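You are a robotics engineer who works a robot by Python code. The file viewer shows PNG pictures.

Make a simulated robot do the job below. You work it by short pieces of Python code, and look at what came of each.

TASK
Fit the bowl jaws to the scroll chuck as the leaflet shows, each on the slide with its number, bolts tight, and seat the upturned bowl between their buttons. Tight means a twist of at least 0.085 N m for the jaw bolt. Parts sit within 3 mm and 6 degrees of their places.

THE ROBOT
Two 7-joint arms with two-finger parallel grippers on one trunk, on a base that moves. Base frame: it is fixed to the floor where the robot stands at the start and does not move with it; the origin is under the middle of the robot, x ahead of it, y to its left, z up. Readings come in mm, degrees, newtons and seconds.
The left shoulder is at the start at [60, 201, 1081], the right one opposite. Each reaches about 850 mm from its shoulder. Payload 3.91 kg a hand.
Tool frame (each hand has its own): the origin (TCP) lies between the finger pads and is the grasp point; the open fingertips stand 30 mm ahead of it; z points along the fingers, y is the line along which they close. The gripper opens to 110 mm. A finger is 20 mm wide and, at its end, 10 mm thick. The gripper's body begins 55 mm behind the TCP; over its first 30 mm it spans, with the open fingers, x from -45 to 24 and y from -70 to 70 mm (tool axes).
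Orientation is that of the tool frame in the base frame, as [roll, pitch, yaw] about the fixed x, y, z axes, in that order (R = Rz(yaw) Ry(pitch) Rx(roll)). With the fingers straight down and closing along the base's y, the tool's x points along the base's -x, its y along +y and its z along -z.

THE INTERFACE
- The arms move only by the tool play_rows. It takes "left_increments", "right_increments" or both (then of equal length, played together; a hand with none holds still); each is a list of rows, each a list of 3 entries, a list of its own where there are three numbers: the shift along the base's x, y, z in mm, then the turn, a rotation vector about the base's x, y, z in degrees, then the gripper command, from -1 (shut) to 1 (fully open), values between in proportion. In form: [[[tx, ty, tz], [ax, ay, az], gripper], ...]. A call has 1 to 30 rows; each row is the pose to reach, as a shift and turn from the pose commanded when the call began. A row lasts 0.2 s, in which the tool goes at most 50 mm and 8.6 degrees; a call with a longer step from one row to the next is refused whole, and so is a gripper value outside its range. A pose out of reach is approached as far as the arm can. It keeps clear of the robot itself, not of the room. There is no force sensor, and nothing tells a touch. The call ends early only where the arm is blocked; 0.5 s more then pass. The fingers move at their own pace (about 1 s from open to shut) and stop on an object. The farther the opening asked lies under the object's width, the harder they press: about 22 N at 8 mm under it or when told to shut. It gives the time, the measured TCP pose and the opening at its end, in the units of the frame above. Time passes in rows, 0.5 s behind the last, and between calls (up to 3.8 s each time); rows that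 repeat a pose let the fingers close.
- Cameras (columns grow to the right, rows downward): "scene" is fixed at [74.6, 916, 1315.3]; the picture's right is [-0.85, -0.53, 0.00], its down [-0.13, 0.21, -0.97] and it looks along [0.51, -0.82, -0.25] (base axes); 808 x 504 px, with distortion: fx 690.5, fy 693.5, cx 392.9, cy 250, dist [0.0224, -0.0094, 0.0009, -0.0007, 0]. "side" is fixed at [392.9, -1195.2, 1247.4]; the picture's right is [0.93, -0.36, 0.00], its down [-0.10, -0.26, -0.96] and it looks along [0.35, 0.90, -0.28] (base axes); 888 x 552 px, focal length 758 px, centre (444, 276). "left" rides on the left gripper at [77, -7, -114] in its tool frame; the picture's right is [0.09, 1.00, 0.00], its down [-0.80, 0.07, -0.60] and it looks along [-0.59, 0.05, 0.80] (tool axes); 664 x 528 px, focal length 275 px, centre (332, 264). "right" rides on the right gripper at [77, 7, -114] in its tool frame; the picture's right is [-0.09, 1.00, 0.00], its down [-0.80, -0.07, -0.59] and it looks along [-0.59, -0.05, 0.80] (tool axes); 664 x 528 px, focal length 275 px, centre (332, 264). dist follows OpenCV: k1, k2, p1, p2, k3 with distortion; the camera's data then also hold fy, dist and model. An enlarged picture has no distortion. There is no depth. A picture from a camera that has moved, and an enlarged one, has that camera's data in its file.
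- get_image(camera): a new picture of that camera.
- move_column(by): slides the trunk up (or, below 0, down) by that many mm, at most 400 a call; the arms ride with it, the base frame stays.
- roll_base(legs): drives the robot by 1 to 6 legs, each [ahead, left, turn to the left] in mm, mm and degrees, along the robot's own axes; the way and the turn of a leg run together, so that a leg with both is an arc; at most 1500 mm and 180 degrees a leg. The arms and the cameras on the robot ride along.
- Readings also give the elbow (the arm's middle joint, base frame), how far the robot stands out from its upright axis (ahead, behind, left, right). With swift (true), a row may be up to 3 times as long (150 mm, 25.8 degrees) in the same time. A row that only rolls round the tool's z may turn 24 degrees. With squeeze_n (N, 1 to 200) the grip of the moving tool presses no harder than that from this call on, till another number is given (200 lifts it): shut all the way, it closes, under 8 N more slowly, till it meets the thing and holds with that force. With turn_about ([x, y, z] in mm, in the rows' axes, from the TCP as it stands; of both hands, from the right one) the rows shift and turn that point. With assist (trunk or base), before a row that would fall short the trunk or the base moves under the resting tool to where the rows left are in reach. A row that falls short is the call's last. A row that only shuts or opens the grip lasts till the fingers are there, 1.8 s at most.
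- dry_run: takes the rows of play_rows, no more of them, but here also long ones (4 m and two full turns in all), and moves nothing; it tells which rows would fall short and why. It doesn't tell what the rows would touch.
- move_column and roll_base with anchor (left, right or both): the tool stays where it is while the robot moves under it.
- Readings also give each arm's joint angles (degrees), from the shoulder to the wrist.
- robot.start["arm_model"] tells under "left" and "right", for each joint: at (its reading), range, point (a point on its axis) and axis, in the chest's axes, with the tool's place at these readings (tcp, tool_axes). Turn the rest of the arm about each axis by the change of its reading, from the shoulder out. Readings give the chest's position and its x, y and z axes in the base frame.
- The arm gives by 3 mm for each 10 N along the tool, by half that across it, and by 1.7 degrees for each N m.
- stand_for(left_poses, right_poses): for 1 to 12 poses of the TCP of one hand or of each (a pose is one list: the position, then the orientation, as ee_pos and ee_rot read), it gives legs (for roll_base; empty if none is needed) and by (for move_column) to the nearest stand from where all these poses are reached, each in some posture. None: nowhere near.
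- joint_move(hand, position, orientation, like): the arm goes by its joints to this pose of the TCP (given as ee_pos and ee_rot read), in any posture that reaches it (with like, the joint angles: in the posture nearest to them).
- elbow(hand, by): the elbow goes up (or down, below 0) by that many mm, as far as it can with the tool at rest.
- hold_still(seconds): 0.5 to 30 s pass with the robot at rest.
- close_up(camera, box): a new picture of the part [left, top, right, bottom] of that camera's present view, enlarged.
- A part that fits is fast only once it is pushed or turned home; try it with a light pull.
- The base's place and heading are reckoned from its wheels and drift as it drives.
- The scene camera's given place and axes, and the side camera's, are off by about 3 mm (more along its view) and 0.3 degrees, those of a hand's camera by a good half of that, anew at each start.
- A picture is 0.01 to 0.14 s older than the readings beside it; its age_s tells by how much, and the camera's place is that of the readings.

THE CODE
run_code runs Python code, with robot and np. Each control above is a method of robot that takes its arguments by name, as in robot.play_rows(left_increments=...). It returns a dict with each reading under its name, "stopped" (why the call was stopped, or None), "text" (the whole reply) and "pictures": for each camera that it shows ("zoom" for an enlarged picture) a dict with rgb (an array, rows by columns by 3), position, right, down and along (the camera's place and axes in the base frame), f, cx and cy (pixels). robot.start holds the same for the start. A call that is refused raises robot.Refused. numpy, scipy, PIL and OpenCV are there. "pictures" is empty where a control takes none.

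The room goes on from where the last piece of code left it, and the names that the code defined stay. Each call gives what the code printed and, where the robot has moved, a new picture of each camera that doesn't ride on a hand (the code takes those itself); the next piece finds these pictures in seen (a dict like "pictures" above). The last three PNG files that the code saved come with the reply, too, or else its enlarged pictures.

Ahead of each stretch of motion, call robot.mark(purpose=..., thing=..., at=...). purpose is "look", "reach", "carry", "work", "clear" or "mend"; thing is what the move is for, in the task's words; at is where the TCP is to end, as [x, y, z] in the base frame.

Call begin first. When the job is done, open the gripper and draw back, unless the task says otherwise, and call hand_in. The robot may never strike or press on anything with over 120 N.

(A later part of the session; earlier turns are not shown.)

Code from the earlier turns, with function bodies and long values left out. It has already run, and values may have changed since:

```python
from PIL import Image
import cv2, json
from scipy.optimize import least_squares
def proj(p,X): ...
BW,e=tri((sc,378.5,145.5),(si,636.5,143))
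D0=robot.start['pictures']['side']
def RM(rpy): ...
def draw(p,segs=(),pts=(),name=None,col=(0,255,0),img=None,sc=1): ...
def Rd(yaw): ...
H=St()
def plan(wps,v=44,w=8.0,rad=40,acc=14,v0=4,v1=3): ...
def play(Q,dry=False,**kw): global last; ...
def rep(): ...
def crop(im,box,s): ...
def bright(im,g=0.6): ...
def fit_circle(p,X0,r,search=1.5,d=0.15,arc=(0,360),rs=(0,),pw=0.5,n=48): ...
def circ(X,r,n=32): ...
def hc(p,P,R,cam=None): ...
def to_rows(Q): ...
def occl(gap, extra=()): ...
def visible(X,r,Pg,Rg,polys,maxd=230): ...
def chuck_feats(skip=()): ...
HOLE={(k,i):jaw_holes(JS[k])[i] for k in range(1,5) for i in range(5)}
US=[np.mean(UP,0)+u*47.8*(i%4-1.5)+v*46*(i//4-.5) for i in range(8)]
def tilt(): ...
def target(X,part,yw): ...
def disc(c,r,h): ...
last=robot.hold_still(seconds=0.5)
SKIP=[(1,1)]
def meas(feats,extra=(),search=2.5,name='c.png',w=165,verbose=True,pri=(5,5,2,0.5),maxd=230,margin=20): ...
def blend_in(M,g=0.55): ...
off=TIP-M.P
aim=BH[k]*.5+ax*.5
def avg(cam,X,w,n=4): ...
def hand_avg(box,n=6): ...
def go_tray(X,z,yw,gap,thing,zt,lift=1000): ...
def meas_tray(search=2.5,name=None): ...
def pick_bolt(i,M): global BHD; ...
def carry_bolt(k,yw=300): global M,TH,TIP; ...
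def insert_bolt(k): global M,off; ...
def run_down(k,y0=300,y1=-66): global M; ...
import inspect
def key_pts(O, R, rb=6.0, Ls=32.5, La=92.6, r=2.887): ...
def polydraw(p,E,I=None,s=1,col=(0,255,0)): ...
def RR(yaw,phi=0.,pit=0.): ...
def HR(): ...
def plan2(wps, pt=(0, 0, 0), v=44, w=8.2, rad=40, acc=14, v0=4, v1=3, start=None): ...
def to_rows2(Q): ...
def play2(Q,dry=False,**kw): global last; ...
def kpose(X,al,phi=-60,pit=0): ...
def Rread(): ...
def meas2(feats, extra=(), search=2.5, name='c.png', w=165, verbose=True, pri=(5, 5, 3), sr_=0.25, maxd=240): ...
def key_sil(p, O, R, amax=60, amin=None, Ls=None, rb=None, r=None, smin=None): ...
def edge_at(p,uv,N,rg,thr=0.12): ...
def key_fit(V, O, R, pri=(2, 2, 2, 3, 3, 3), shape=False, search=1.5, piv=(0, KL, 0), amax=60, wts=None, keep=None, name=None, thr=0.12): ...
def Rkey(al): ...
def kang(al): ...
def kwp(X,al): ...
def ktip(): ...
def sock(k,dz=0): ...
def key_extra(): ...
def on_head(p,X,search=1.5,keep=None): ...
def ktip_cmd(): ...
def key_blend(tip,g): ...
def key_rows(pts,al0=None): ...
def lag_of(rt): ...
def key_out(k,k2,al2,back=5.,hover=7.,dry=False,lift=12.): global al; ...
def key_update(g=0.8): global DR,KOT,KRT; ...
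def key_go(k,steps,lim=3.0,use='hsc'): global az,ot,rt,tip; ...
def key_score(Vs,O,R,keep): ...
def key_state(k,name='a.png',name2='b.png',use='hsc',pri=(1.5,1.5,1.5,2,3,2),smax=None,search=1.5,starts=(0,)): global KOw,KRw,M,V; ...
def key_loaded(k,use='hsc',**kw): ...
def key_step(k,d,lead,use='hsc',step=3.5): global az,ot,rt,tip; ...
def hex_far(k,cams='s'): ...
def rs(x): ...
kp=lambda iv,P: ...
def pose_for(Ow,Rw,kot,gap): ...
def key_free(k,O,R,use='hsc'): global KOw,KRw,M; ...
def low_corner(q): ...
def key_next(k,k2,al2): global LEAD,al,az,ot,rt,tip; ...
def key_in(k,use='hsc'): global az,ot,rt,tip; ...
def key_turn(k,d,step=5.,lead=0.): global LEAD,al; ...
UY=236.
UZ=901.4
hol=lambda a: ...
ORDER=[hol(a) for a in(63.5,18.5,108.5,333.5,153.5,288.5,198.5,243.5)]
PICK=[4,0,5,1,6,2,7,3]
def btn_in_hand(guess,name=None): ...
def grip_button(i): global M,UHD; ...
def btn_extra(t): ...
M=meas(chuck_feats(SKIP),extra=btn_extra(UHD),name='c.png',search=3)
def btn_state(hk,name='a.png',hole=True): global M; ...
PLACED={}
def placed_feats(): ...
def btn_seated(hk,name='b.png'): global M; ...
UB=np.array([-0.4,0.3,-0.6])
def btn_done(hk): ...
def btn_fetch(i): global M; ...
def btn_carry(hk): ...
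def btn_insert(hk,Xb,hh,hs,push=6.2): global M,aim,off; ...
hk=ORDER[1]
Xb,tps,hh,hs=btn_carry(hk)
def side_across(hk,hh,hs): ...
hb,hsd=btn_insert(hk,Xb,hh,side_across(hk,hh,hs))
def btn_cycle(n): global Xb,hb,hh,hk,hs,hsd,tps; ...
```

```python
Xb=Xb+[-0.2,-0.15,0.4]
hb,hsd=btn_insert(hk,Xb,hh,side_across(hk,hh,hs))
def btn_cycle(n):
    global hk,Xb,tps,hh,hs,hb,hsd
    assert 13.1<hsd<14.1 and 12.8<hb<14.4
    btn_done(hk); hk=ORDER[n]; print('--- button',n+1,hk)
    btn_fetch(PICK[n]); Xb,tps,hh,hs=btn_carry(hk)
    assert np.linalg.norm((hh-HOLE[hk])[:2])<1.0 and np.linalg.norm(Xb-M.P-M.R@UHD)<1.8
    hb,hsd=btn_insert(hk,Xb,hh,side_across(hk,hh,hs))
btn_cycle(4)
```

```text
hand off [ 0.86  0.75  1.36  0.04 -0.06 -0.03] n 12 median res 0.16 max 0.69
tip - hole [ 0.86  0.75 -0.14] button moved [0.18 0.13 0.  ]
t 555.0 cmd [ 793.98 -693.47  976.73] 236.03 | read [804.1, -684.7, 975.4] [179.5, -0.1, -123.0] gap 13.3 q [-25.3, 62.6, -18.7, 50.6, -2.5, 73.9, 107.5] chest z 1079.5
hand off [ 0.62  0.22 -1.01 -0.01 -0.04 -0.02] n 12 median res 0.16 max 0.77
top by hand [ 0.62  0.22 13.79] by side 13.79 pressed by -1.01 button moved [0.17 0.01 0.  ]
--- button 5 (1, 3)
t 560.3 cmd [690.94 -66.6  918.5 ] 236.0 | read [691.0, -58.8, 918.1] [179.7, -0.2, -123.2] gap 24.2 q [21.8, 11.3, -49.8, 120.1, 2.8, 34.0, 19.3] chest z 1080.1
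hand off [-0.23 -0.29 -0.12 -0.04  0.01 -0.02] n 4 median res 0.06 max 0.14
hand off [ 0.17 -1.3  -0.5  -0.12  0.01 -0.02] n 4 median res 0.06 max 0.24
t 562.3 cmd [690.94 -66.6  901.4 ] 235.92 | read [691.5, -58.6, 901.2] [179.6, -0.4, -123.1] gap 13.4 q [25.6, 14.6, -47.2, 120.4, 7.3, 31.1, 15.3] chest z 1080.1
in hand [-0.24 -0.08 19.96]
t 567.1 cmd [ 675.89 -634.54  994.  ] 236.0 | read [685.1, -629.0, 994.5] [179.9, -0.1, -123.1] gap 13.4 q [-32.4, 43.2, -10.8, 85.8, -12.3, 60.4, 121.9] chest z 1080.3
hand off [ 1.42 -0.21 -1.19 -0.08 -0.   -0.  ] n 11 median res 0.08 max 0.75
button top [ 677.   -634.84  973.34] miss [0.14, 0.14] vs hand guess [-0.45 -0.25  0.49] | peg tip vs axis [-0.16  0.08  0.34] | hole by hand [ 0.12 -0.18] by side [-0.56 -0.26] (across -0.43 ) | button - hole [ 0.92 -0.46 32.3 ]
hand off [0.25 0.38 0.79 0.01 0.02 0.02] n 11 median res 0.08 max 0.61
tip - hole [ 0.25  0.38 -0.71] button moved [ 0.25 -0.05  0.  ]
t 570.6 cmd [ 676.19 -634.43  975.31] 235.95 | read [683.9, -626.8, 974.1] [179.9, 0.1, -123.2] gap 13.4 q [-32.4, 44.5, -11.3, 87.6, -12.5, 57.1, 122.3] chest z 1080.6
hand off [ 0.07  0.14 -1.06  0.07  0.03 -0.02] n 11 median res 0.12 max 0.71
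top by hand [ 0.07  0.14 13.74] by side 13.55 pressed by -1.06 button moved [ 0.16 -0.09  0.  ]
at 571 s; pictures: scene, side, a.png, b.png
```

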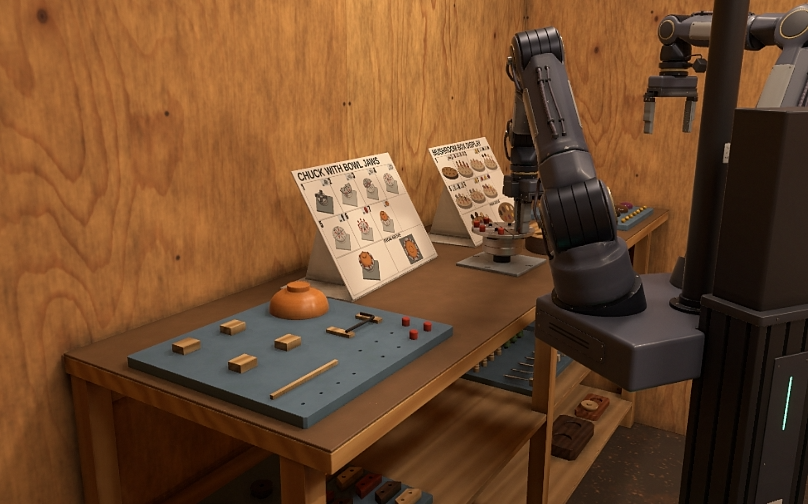

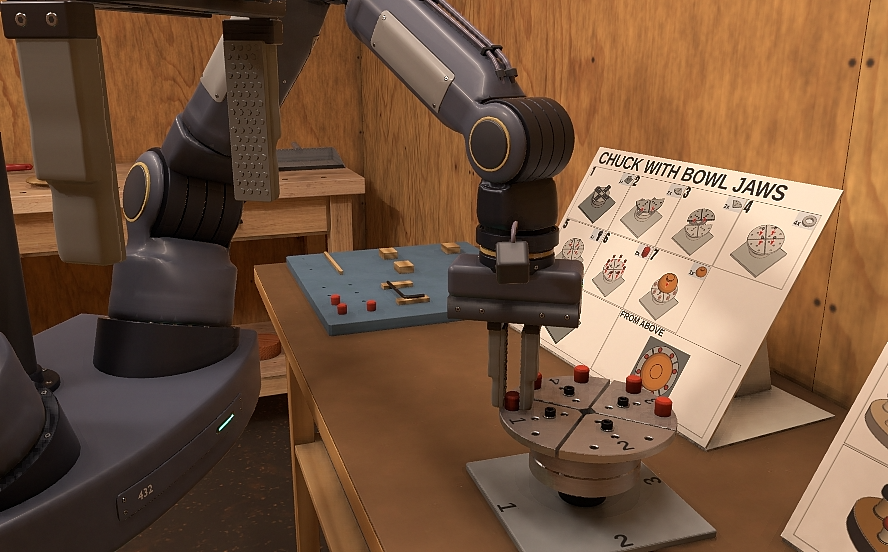

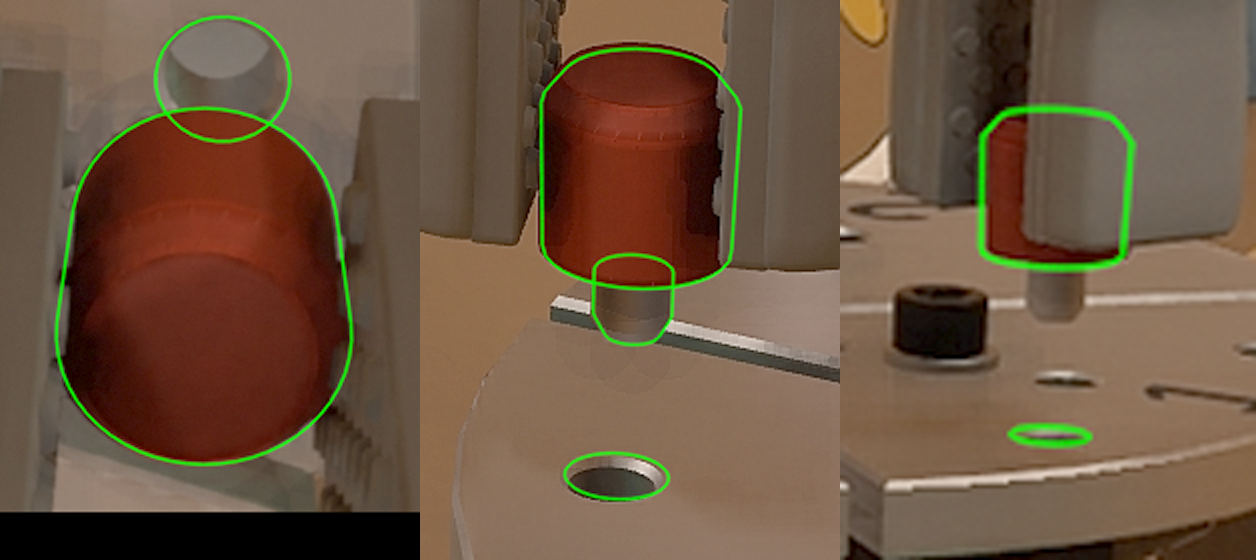

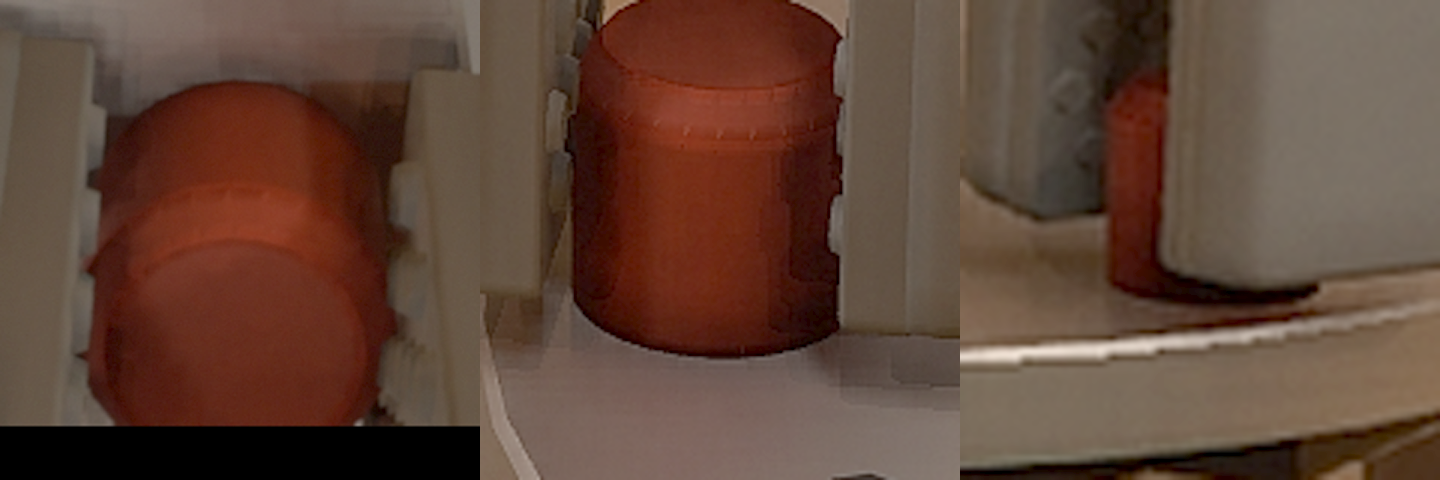

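```python
sk=SKIP+[hk]; pl=dict(PLACED); pl[hk]=HOLE[hk]+[0,0,13.7]
for n in(5,6,7):
    k_=ORDER[n]; out=[]
    for yw in(176,196,216,236,256,276):
        c=[]
        for z in(994,975):
            P=np.array([*HOLE[k_][:2],z]); polys=occl(13.3,btn_extra(np.array([0,0,20.])))
            c.append(sum(visible(v,3.9,P,Rd(yw),polys) for kk,v in HOLE.items() if kk not in sk+[k_])+sum(visible(v,4.4,P,Rd(yw),polys) for v in pl.values()))
        out.append((yw,*map(int,c)))
    print(k_,out); sk.append(k_); pl[k_]=HOLE[k_]+[0,0,13.7]
```

```text
(2, 4) [(176, 14, 14), (196, 12, 11), (216, 9, 8), (236, 7, 5), (256, 4, 3), (276, 3, 3)]
(1, 4) [(176, 4, 2), (196, 2, 2), (216, 3, 2), (236, 5, 4), (256, 8, 7), (276, 11, 10)]
(2, 3) [(176, 9, 8), (196, 6, 5), (216, 3, 3), (236, 3, 3), (256, 2, 1), (276, 4, 3)]
at 571 s; pictures: none, as the robot has not moved
```

```python
UCS={ORDER[5]:230.,ORDER[6]:252.,ORDER[7]:203.}
exec(inspect.getsource(btn_state).replace("cs,_=fit_sil(V['s'],X,'u',1.5);","cs,_=fit_sil(V['s'],X,'u',1.5,keep=lambda n:np.abs(n[:,1])>0.4);"))
exec(inspect.getsource(btn_seated).replace("c,_=fit_sil(sd,X,'u',1.5);","c,_=fit_sil(sd,X,'u',1.5,keep=lambda n:np.abs(n[:,1])>0.4);"))
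def btn_fetch(i):
    global M
    X=US[i]; H.p=H.p+M.x[:3]*[.3,.3,0]-UB; p=H.p.copy(); H.gap=24; y0=H.yaw
    robot.mark(purpose='reach',thing='button',at=[float(X[0]),float(X[1]),UZ])
    Q=plan([[p[0],p[1],1004,y0,24],[(p[0]+X[0])/2+25,(p[1]+X[1])/2,994,(y0+UY)/2,24],[X[0]+2,X[1]-35,950,UY,24],[X[0],X[1],934,UY,24],[X[0],X[1],918.5,UY,24]],rad=[14,150,30,9],v=46,w=8.3,v0=4,acc=14,v1=2)
    Q=np.vstack([[*p,H.yaw,24],Q]); r=robot.dry_run(left_increments=to_rows(Q)); assert 'every row' in r['text'] and len(Q)<=30
    play(Q); rep()
    M=meas_tray(3); blend_in(M,0.7)
    play(plan([[X[0],X[1],UZ+10,UY,24],[X[0],X[1],UZ,UY,24]],v=7,acc=4,rad=1.5,v0=2.5,v1=1.5))
    grip_button(i)
def btn_carry(hk):
    yc=UCS[hk]; H.p=H.p+UB; T=target(HOLE[hk],UHD,yc); p=H.p.copy()
    robot.mark(purpose='carry',thing='button',at=[float(T[0]),float(T[1]),974.5])
    Q=plan([[p[0],p[1],945,UY,0],[(p[0]+T[0])/2+25,(p[1]+T[1])/2,1010,(UY+yc)/2,0],[T[0],T[1],1016,yc,0],[T[0],T[1],994,yc,0]],rad=[18,150,12],v=45,w=8,v0=3,acc=11,v1=2)
    r=robot.dry_run(left_increments=to_rows(Q)); assert 'every row' in r['text'] and len(Q)<=30
    play(Q); rep(); assert 12<last['left_finger_gap']<15
    return btn_state(hk)
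btn_cycle(5); btn_cycle(6)
```

```text
--- button 6 (2, 4)
t 575.9 cmd [644.96 -65.52 918.5 ] 236.0 | read [644.5, -57.9, 918.8] [180.0, -0.3, -123.1] gap 24.0 q [8.2, 7.3, -68.6, 127.2, 3.8, 31.0, 12.5] chest z 1080.1
hand off [-0.91  0.8   0.23  0.02  0.01 -0.01] n 3 median res 0.06 max 0.08
hand off [-0.65 -0.08 -0.09  0.06 -0.   -0.01] n 3 median res 0.08 max 0.09
t 577.9 cmd [644.7  -65.55 901.53] 236.02 | read [644.0, -58.5, 902.1] [179.9, -0.4, -123.0] gap 13.3 q [16.7, 12.0, -61.8, 127.6, 12.7, 27.9, 4.6] chest z 1080.1
in hand [-1.22 -0.12 20.27]
t 583.4 cmd [ 755.71 -726.58  994.  ] 230.0 | read [763.9, -717.9, 994.2] [-179.8, -0.1, -128.8] gap 13.3 q [-29.6, 63.3, -16.3, 48.8, -4.2, 76.1, 107.6] chest z 1079.9
hand off [-1.09  0.03  0.08  0.19  0.01  0.02] n 8 median res 0.12 max 0.63
button top [ 755.79 -725.73  973.3 ] miss [0.18, 0.18] vs hand guess [ 0.28  0.   -0.5 ] | peg tip vs axis [ 0.34 -0.26 -0.13] | hole by hand [-0.03  0.24] by side [-0.35 -1.04] (across 0.05 ) | button - hole [-0.8  -0.   32.26]
hand off [0.47 0.61 0.89 0.04 0.01 0.01] n 7 median res 0.13 max 0.54
tip - hole [ 0.47  0.61 -0.61] button moved [0.08 0.19 0.  ]
t 586.6 cmd [ 755.61 -726.47  976.62] 230.13 | read [765.8, -718.9, 975.5] [179.7, -0.1, -128.8] gap 13.3 q [-28.9, 64.6, -16.3, 49.5, -4.0, 74.3, 107.4] chest z 1079.7
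hand off [ 0.53  0.03 -1.   -0.    0.02  0.02] n 6 median res 0.1 max 0.13
top by hand [ 0.53  0.03 13.8 ] by side 13.63 pressed by -1.0 button moved [ 0.07 -0.16  0.  ]
--- button 7 (1, 4)
t 591.5 cmd [ 689.82 -114.39  918.5 ] 236.0 | read [690.8, -105.1, 918.6] [179.9, -0.3, -123.2] gap 24.4 q [13.8, 8.9, -48.4, 124.9, -5.6, 31.9, 34.4] chest z 1080.4
hand off [ 0.27  1.08  0.06 -0.16 -0.01 -0.01] n 2 median res 0.06 max 0.06
hand off [ 0.08 -1.    0.01 -0.17 -0.01 -0.01] n 2 median res 0.05 max 0.06
t 594.0 cmd [ 689.85 -114.79  901.07] 235.93 | read [690.5, -108.3, 899.8] [179.9, -0.3, -123.2] gap 13.2 q [17.5, 12.7, -46.1, 125.7, -0.8, 27.9, 30.2] chest z 1080.4
in hand [-1.52 -0.15 19.12]
t 599.1 cmd [ 672.23 -686.2   994.  ] 252.0 | read [680.9, -680.1, 993.7] [179.7, -0.3, -107.2] gap 13.2 q [-37.0, 50.9, -15.0, 75.0, -6.6, 64.1, 136.8] chest z 1080.5
hand off [-0.17  0.06 -1.24 -0.18 -0.04 -0.05] n 7 median res 0.12 max 0.76
button top [ 672.35 -685.31  974.17] miss [0.14, 0.14] vs hand guess [-0.2  -0.52  0.54] | peg tip vs axis [ 0.03 -0.02 -0.24] | hole by hand [-0.15  0.21] by side [-0.71 -0.41] (across -0.51 ) | button - hole [-0.49 -0.51 33.13]
hand off [ 0.11 -0.14  1.27 -0.1  -0.06 -0.02] n 7 median res 0.12 max 0.16
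tip - hole [ 0.11 -0.14 -0.23] button moved [-0.08  0.11  0.  ]
t 602.4 cmd [ 672.33 -685.6   974.43] 251.87 | read [681.7, -678.9, 973.5] [179.6, -0.3, -107.1] gap 13.2 q [-36.5, 52.5, -15.1, 76.0, -6.4, 61.7, 136.7] chest z 1080.2
hand off [ 0.08 -0.17 -0.84 -0.1  -0.06 -0.03] n 6 median res 0.11 max 0.14
top by hand [ 0.08 -0.17 13.96] by side 13.59 pressed by -0.84 button moved [-0.11  0.11  0.  ]
at 602 s; pictures: scene, side, a.png, b.png
```

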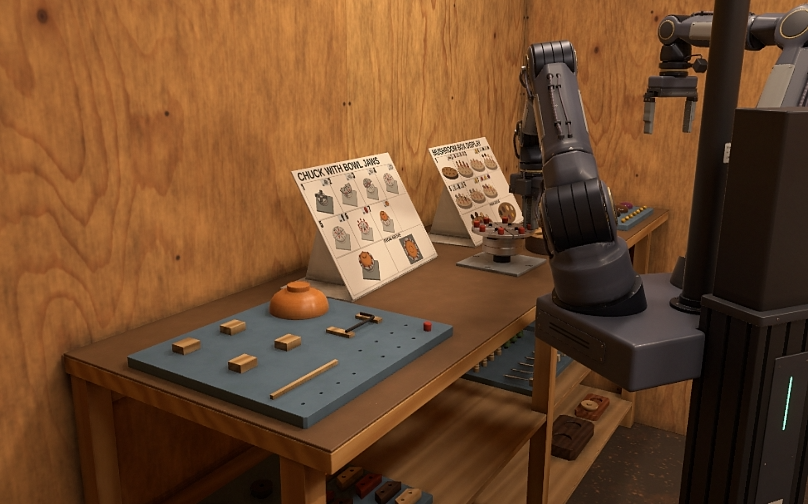

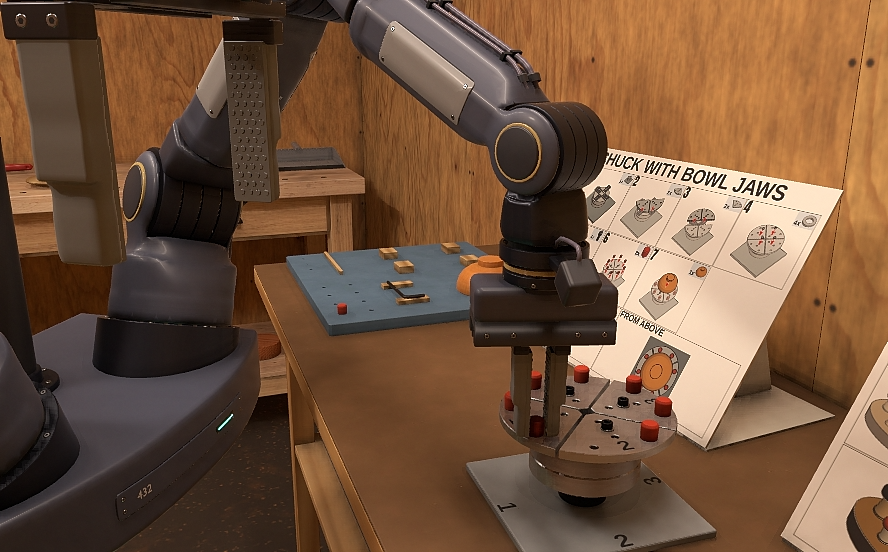

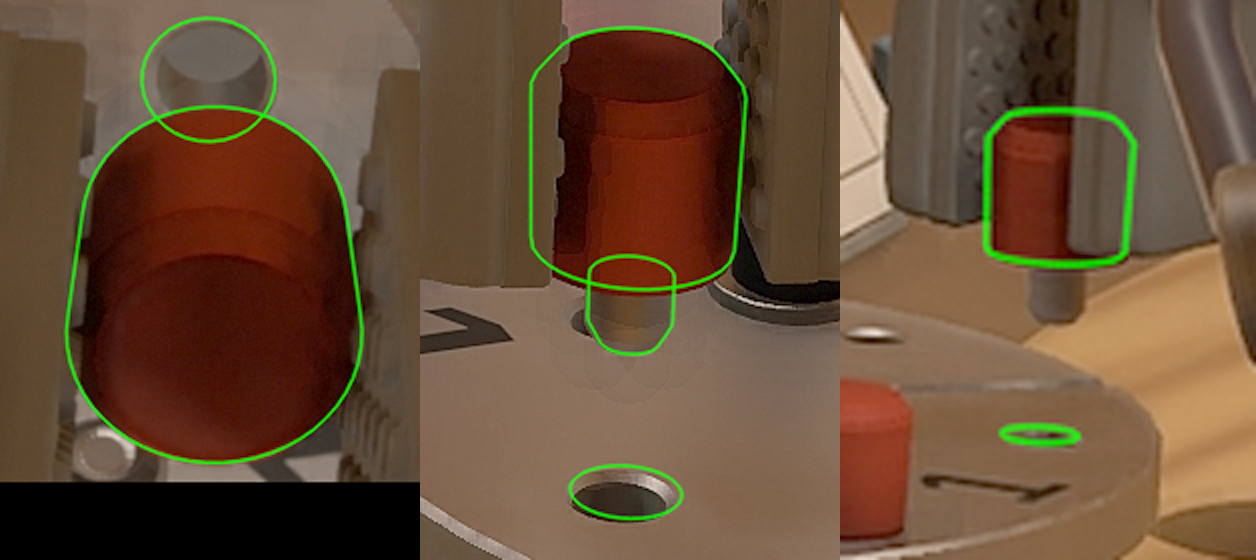

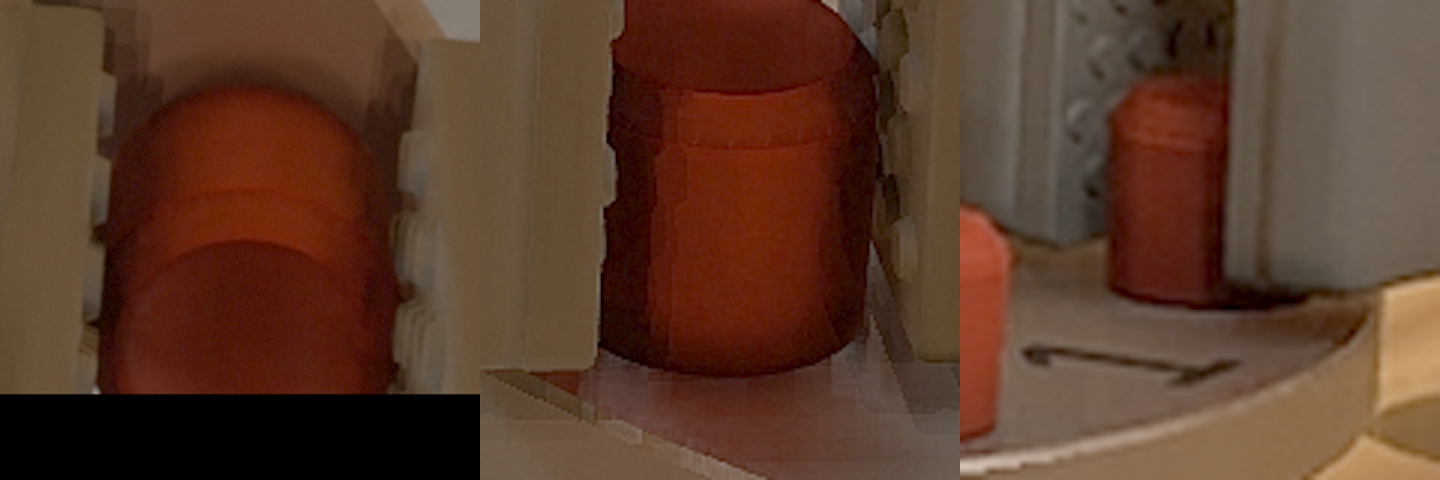

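```python
btn_cycle(7)
```

```text
--- button 8 (2, 3)
t 607.7 cmd [ 643.83 -113.31  918.5 ] 236.0 | read [645.3, -106.9, 918.1] [179.7, -0.4, -122.9] gap 24.2 q [-1.5, 2.2, -65.9, 132.8, -13.8, 29.3, 38.3] chest z 1080.2
hand off [ 0.07 -0.39 -0.    0.    0.   -0.  ] n 1 median res 0.0 max 0.0
hand off [-0.94 -1.17 -0.01 -0.   -0.   -0.  ] n 1 median res 0.0 max 0.0
t 609.7 cmd [ 643.83 -113.31  901.4 ] 236.0 | read [646.7, -106.9, 901.8] [179.6, -0.3, -122.9] gap 13.3 q [7.1, 8.9, -60.7, 133.0, -0.7, 24.6, 25.6] chest z 1080.2
in hand [-0.05 -0.2  19.96]
t 614.9 cmd [ 706.08 -721.96  994.  ] 203.0 | read [716.3, -714.1, 995.6] [179.7, -0.2, -155.8] gap 13.3 q [-33.5, 58.5, -13.9, 59.8, -6.4, 71.5, 86.2] chest z 1081.4
hand off [ 0.98  0.87  0.57  0.34 -0.01  0.01] n 5 median res 0.13 max 0.51
button top [ 707.17 -721.    974.05] miss [0.04, 0.04] vs hand guess [ 0.08  0.18 -0.56] | peg tip vs axis [ 0.03 -0.02  0.26] | hole by hand [ 0.12 -0.06] by side [-0.35 -1.01] (across 0.04 ) | button - hole [ 0.97  1.13 33.01]
hand off [ 0.35 -0.14  0.4   0.1   0.01  0.04] n 4 median res 0.11 max 0.18
tip - hole [ 0.35 -0.14 -1.1 ] button moved [0.02 0.2  0.  ]
t 618.0 cmd [ 706.23 -722.23  976.37] 203.24 | read [716.2, -714.4, 974.7] [179.8, -0.1, -155.8] gap 13.3 q [-33.1, 59.8, -14.0, 61.1, -6.4, 68.8, 86.3] chest z 1081.1
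hand off [ 0.32 -0.18 -1.37  0.12  0.01  0.03] n 4 median res 0.11 max 0.13
top by hand [ 0.32 -0.18 13.43] by side 13.37 pressed by -1.37 button moved [0.1  0.12 0.  ]
at 618 s; pictures: scene, side, a.png, b.png
```

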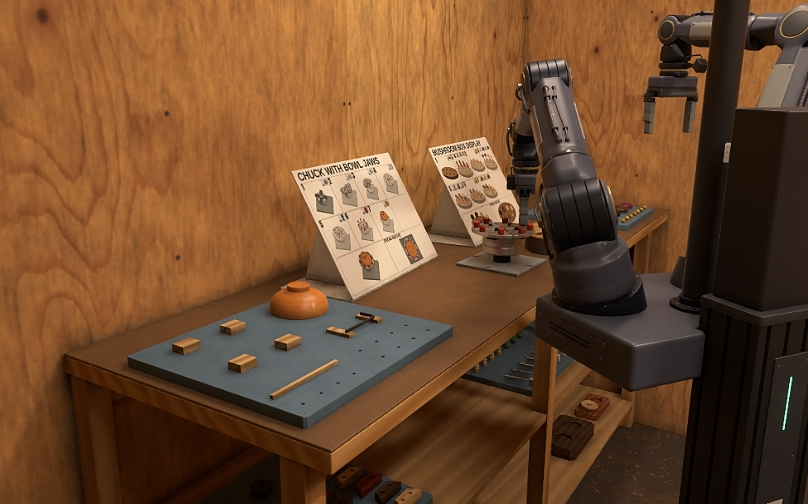

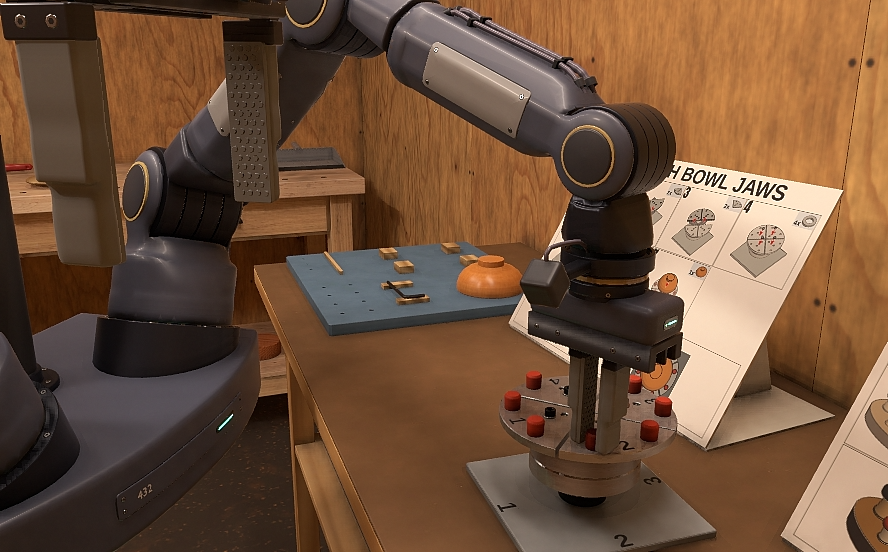

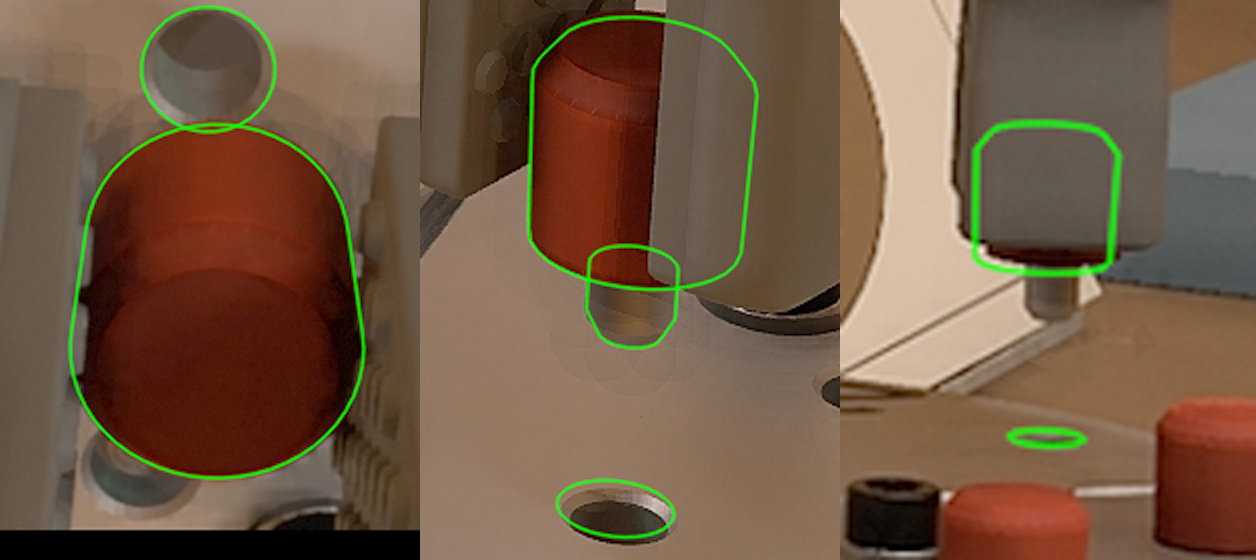

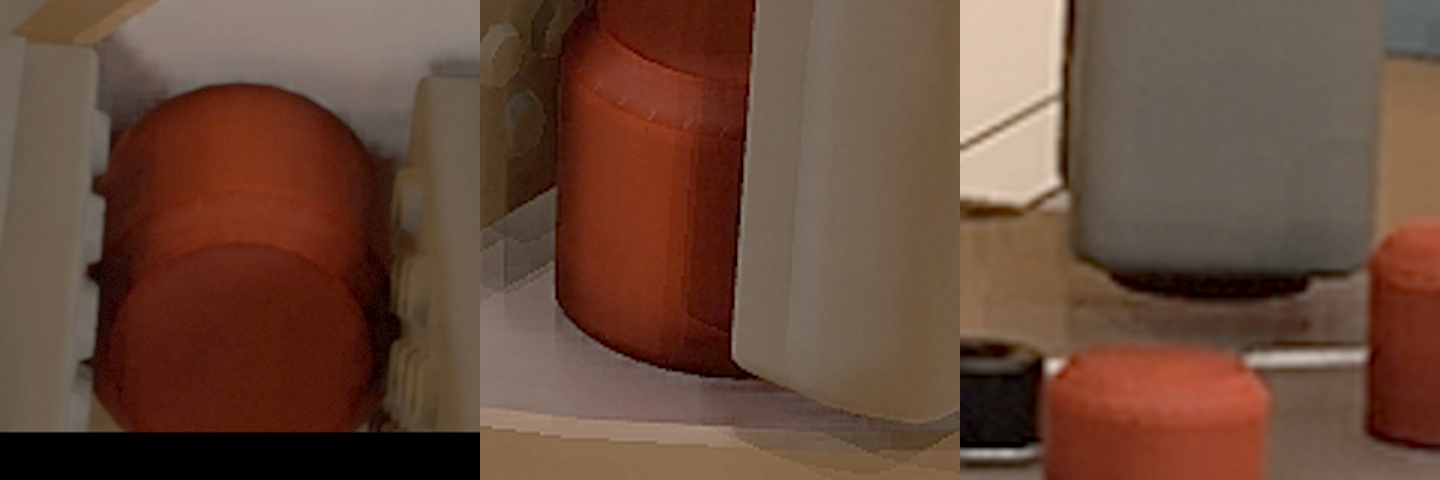

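```python
assert 13.1<hsd<14.1; btn_done(hk)
print(BW,{k:v.round(2) for k,v in PLACED.items()})
Pp=np.array(list(PLACED.values()))[:,:2]; f=least_squares(lambda x:np.linalg.norm(Pp-x[:2],axis=1)-x[2],[735,-664,66]); print('button circle',f.x,f.fun)
VB=[avg('side',BW+[0,0,-25],148),avg('scene',BW+[0,0,-25],135)]
T=[]
for p in VB:
    I=bright(p['rgb'],.7).copy(); E=[np.array([BW+[r*np.cos(t),r*np.sin(t),z] for t in np.linspace(0,2*np.pi,60)]) for r,z in((22,0),(22,-10),(57.5,-51.7))]
    u,v=proj(p,BW+[0,0,-25]).round().astype(int); pad=lambda I:cv2.copyMakeBorder(I,100,100,100,100,cv2.BORDER_CONSTANT)
    T.append(np.hstack([crop(pad(J),(u-130,v-50,u+330,v+270),2) for J in(I,polydraw(p,E,I.copy()))]))
Image.fromarray(np.vstack(T)).save('a.png')
```

```text
[910.   -76.25 919.39] {(4, 3): array([ 765.1 , -604.76,  954.76]), (3, 4): array([ 798.46, -642.96,  954.76]), (4, 4): array([ 714.92, -600.82,  954.76]), (3, 3): array([ 794.79, -692.96,  954.76]), (1, 3): array([ 676.06, -634.37,  954.76]), (2, 4): array([ 756.96, -725.63,  954.76]), (1, 4): array([ 672.72, -684.7 ,  954.76]), (2, 3): array([ 706.48, -722.28,  954.76])}
button circle [ 735.5  -663.4    65.99] [-0.3   0.2  -0.12  0.26  0.16 -0.16  0.3  -0.34]
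at 618 s; pictures: a.png
```

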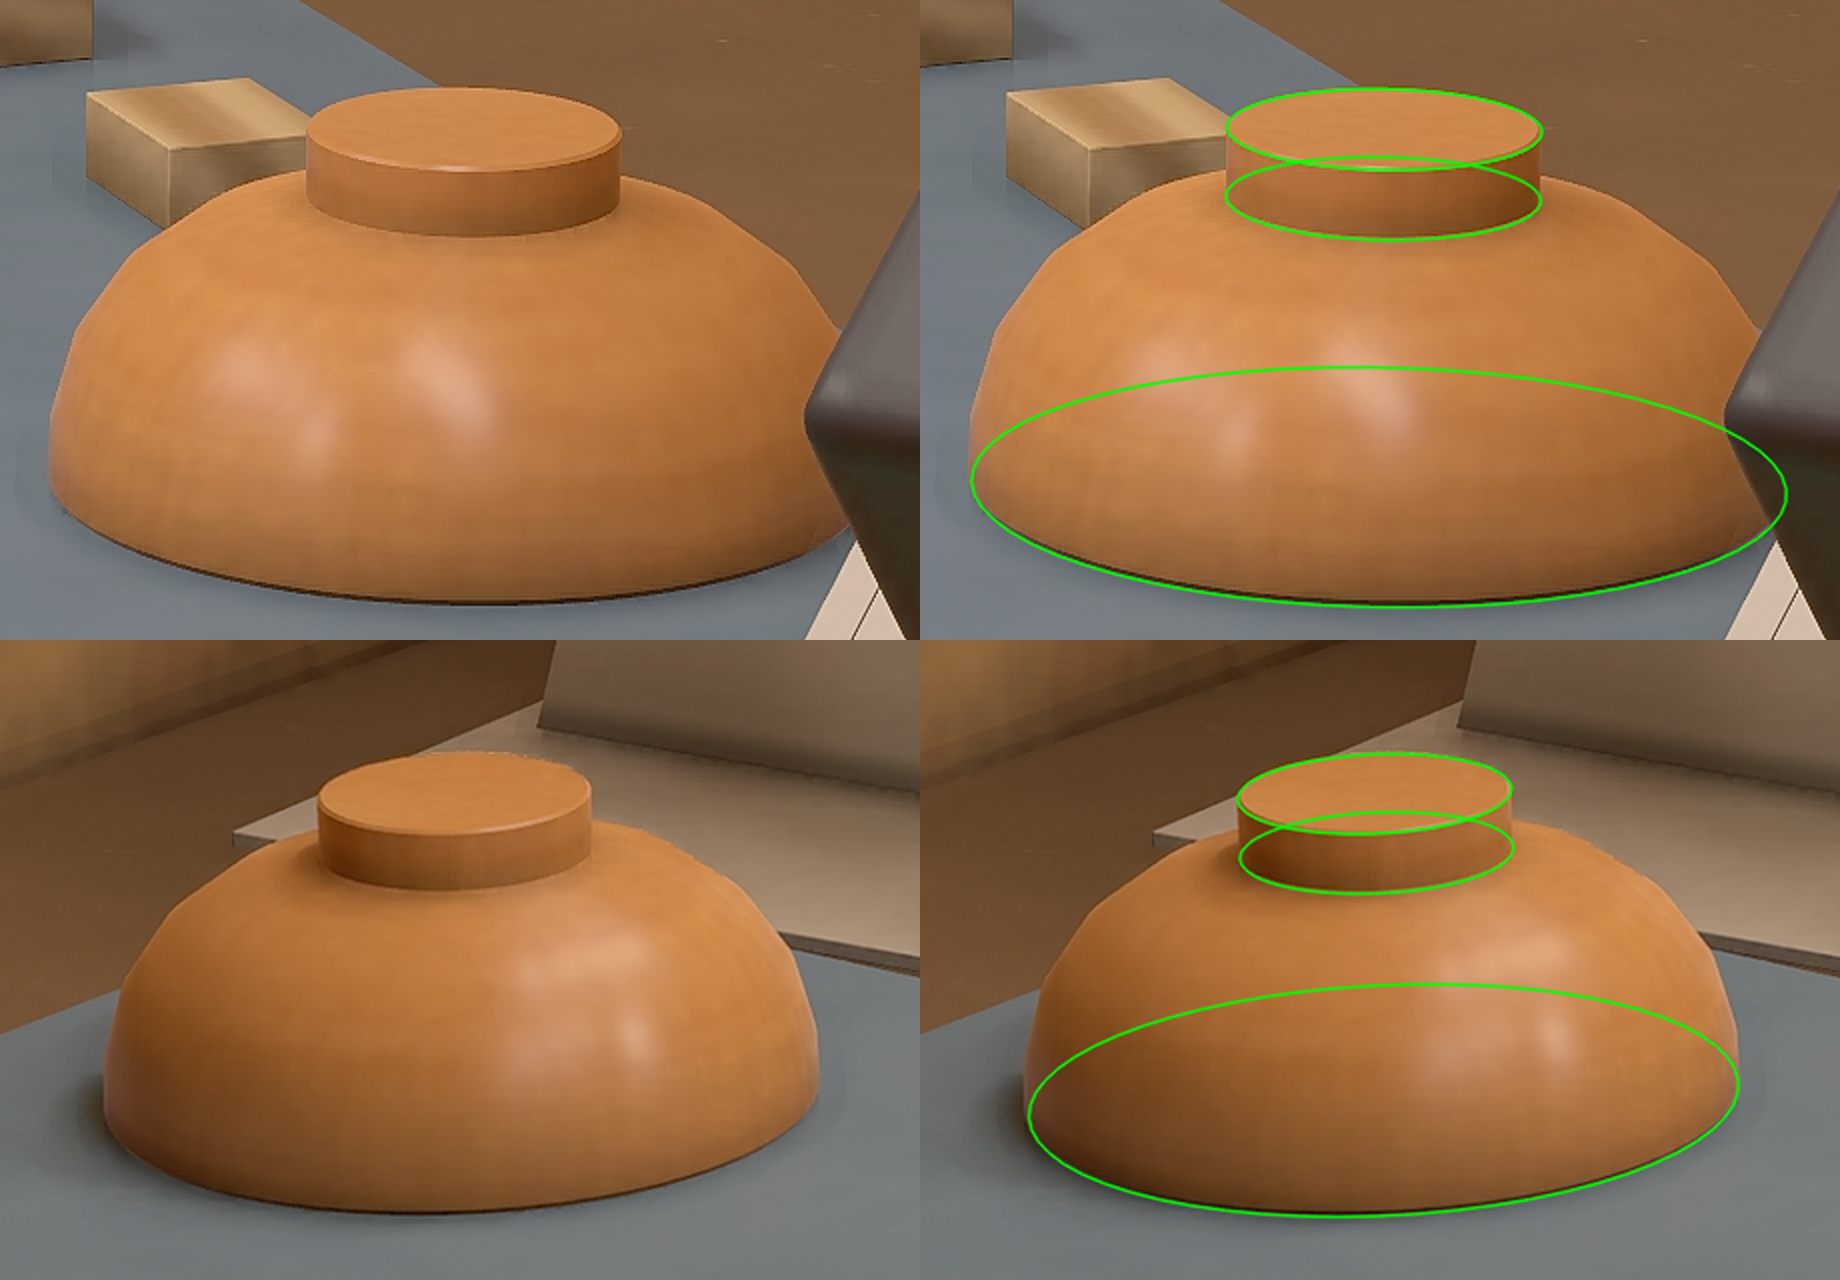

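```python
CB=np.array([f.x[0],f.x[1],941.04]); BY=215.; BZ=BW[2]-8.4+30
H.p=H.p+M.x[:3]*[.3,.3,0]-UB; p=H.p.copy(); H.gap=24; y0=H.yaw
Q=plan([[p[0],p[1],1008,y0,24],[790,-330,1012,(y0+BY)/2,45],[BW[0]-14,BW[1]-26,992,BY,60],[BW[0],BW[1],975,BY,60],[BW[0],BW[1],958,BY,60]],rad=[14,150,26,9],v=46,w=8.3,v0=4,acc=14,v1=2)
Q=np.vstack([[*p,H.yaw,24],Q]); r=robot.dry_run(left_increments=to_rows(Q)); assert 'every row' in r['text'] and len(Q)<=30
robot.mark(purpose='reach',thing='bowl',at=[float(BW[0]),float(BW[1]),float(BZ)])
play(Q); rep()
def foot_in_hand(zt,name=None):
    # centre of the foot's top in the tool frame, from its outline at the given depth
    R=RM([*tilt(),H.yaw]); h=hc(hand_avg([245,125,425,268],3),np.zeros(3),R); X=np.array([0,0,-zt])
    c,r,s=fit_circle(h,X,21.8,search=4,d=0.25,rs=(-0.5,-0.25,0,0.25,0.5),n=72)
    if name: Image.fromarray(bright(draw(h,circ(c,r)),.8)).save(name)
    print('foot centre from the TCP (base axes)',c,'radius',r,'score',round(s,2)); return c,r
c,r=foot_in_hand(H.p[2]-BW[2],'a.png')
T=[]
for cam,w in(('side',148),('scene',135)):
    p=avg(cam,BW,w,2); u,v=proj(p,BW).round().astype(int); R=RM([*tilt(),H.yaw]); g=last['left_finger_gap']/2
    I=polydraw(p,[np.array([H.p+R@[x,s*(g+y),30] for x,y in((-10,0),(10,0),(10,10),(-10,10),(-10,0))]) for s in(1,-1)],bright(p['rgb'],.7).copy())
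    T.append(crop(I,(u-190,v-130,u+190,v+90),2))
Image.fromarray(np.hstack(T)).save('b.png')
```

```text
t 623.7 cmd [910.   -76.25 958.  ] 215.0 | read [909.8, -67.1, 958.1] [179.9, 0.0, -144.0] gap 59.3 q [31.9, 32.2, -30.0, 74.2, 4.8, 60.4, 12.6] chest z 1081.3
foot centre from the TCP (base axes) [  1.29   2.01 -38.61] radius 22.05 score 5.06
at 624 s; pictures: scene, side, a.png, b.png
```

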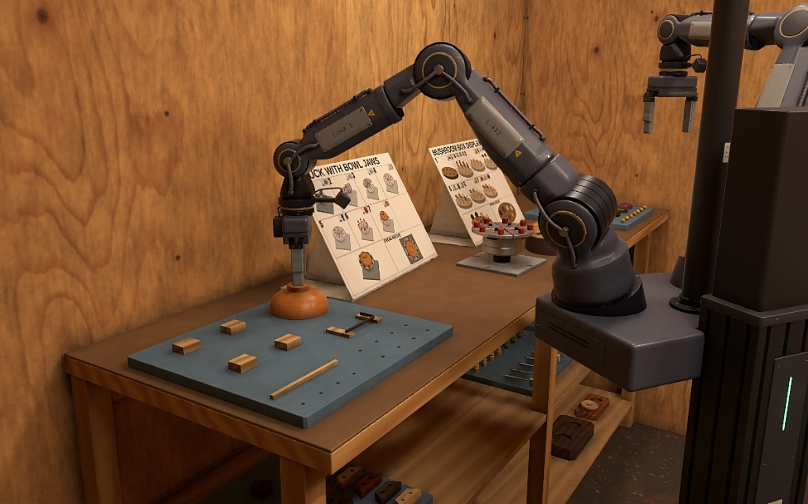

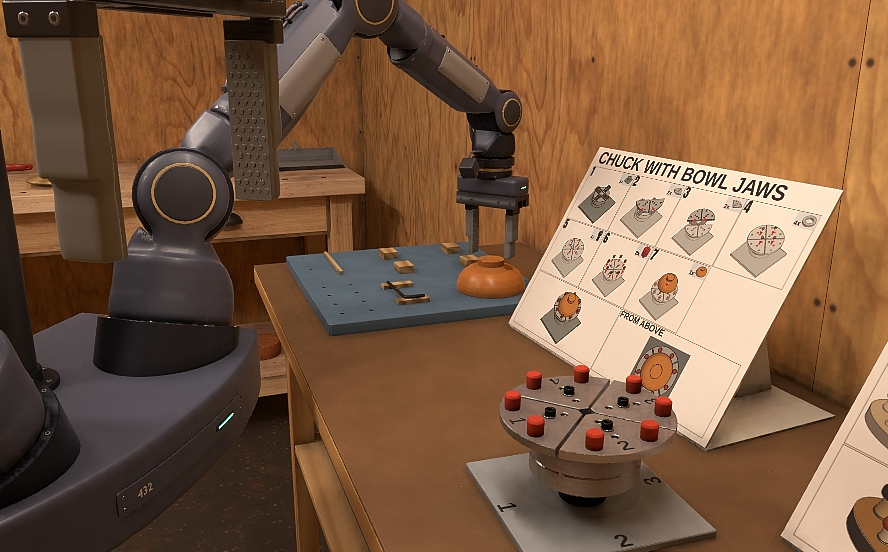

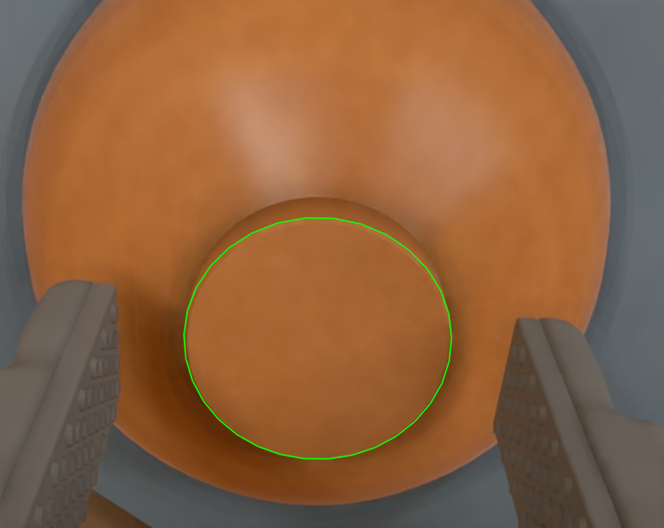

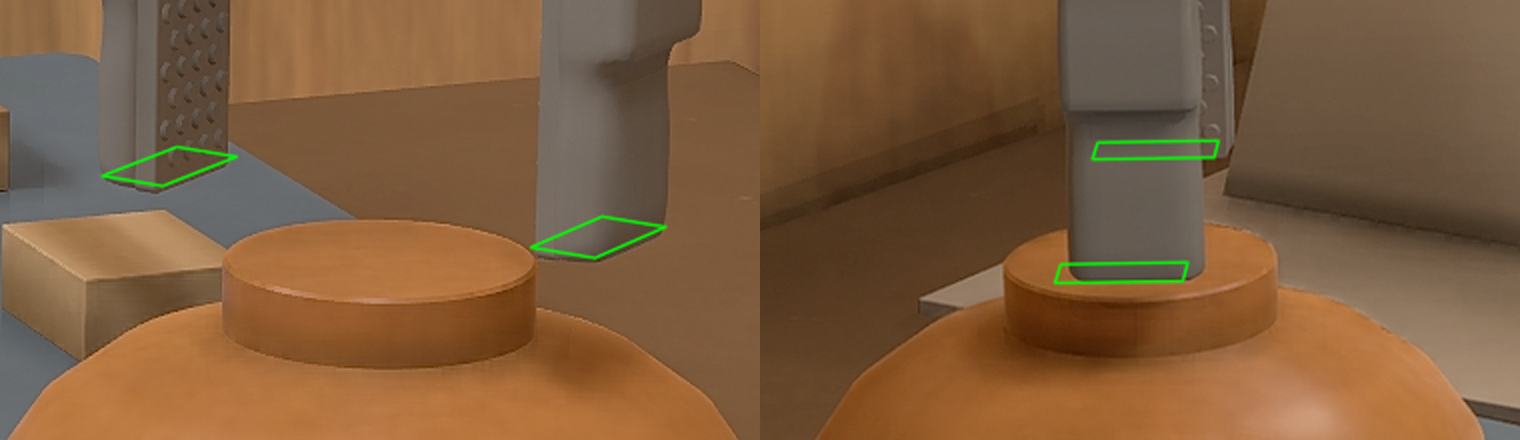

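```python
H.p=H.p+0.8*np.array([-c[0],-c[1],-0.3])
play(plan([[BW[0],BW[1],BZ+10,BY,54],[BW[0],BW[1],BZ,BY,54]],v=7,acc=4,rad=1.5,v0=2.5,v1=1.5)); rep()
c,r=foot_in_hand(H.p[2]-BW[2],'a.png')
T=[]
for cam,w in(('side',148),('scene',135)):
    p=avg(cam,BW,w,2); u,v=proj(p,BW).round().astype(int); R=RM([*tilt(),H.yaw]); g=last['left_finger_gap']/2
    I=polydraw(p,[np.array([H.p+R@[x,s*(g+y),30] for x,y in((-10,0),(10,0),(10,10),(-10,10),(-10,0))]) for s in(1,-1)],bright(p['rgb'],.7).copy())
    T.append(crop(I,(u-150,v-80,u+150,v+80),3))
Image.fromarray(np.hstack(T)).save('b.png')
```

```text
t 624.8 cmd [910.   -76.25 940.99] 215.0 | read [911.3, -63.9, 940.1] [179.8, 0.0, -144.0] gap 54.4 q [33.1, 34.0, -29.5, 74.0, 5.5, 58.8, 12.1] chest z 1081.3
foot centre from the TCP (base axes) [ -0.96  -0.39 -21.6 ] radius 21.8 score 5.23
at 625 s; pictures: scene, side, a.png, b.png
```

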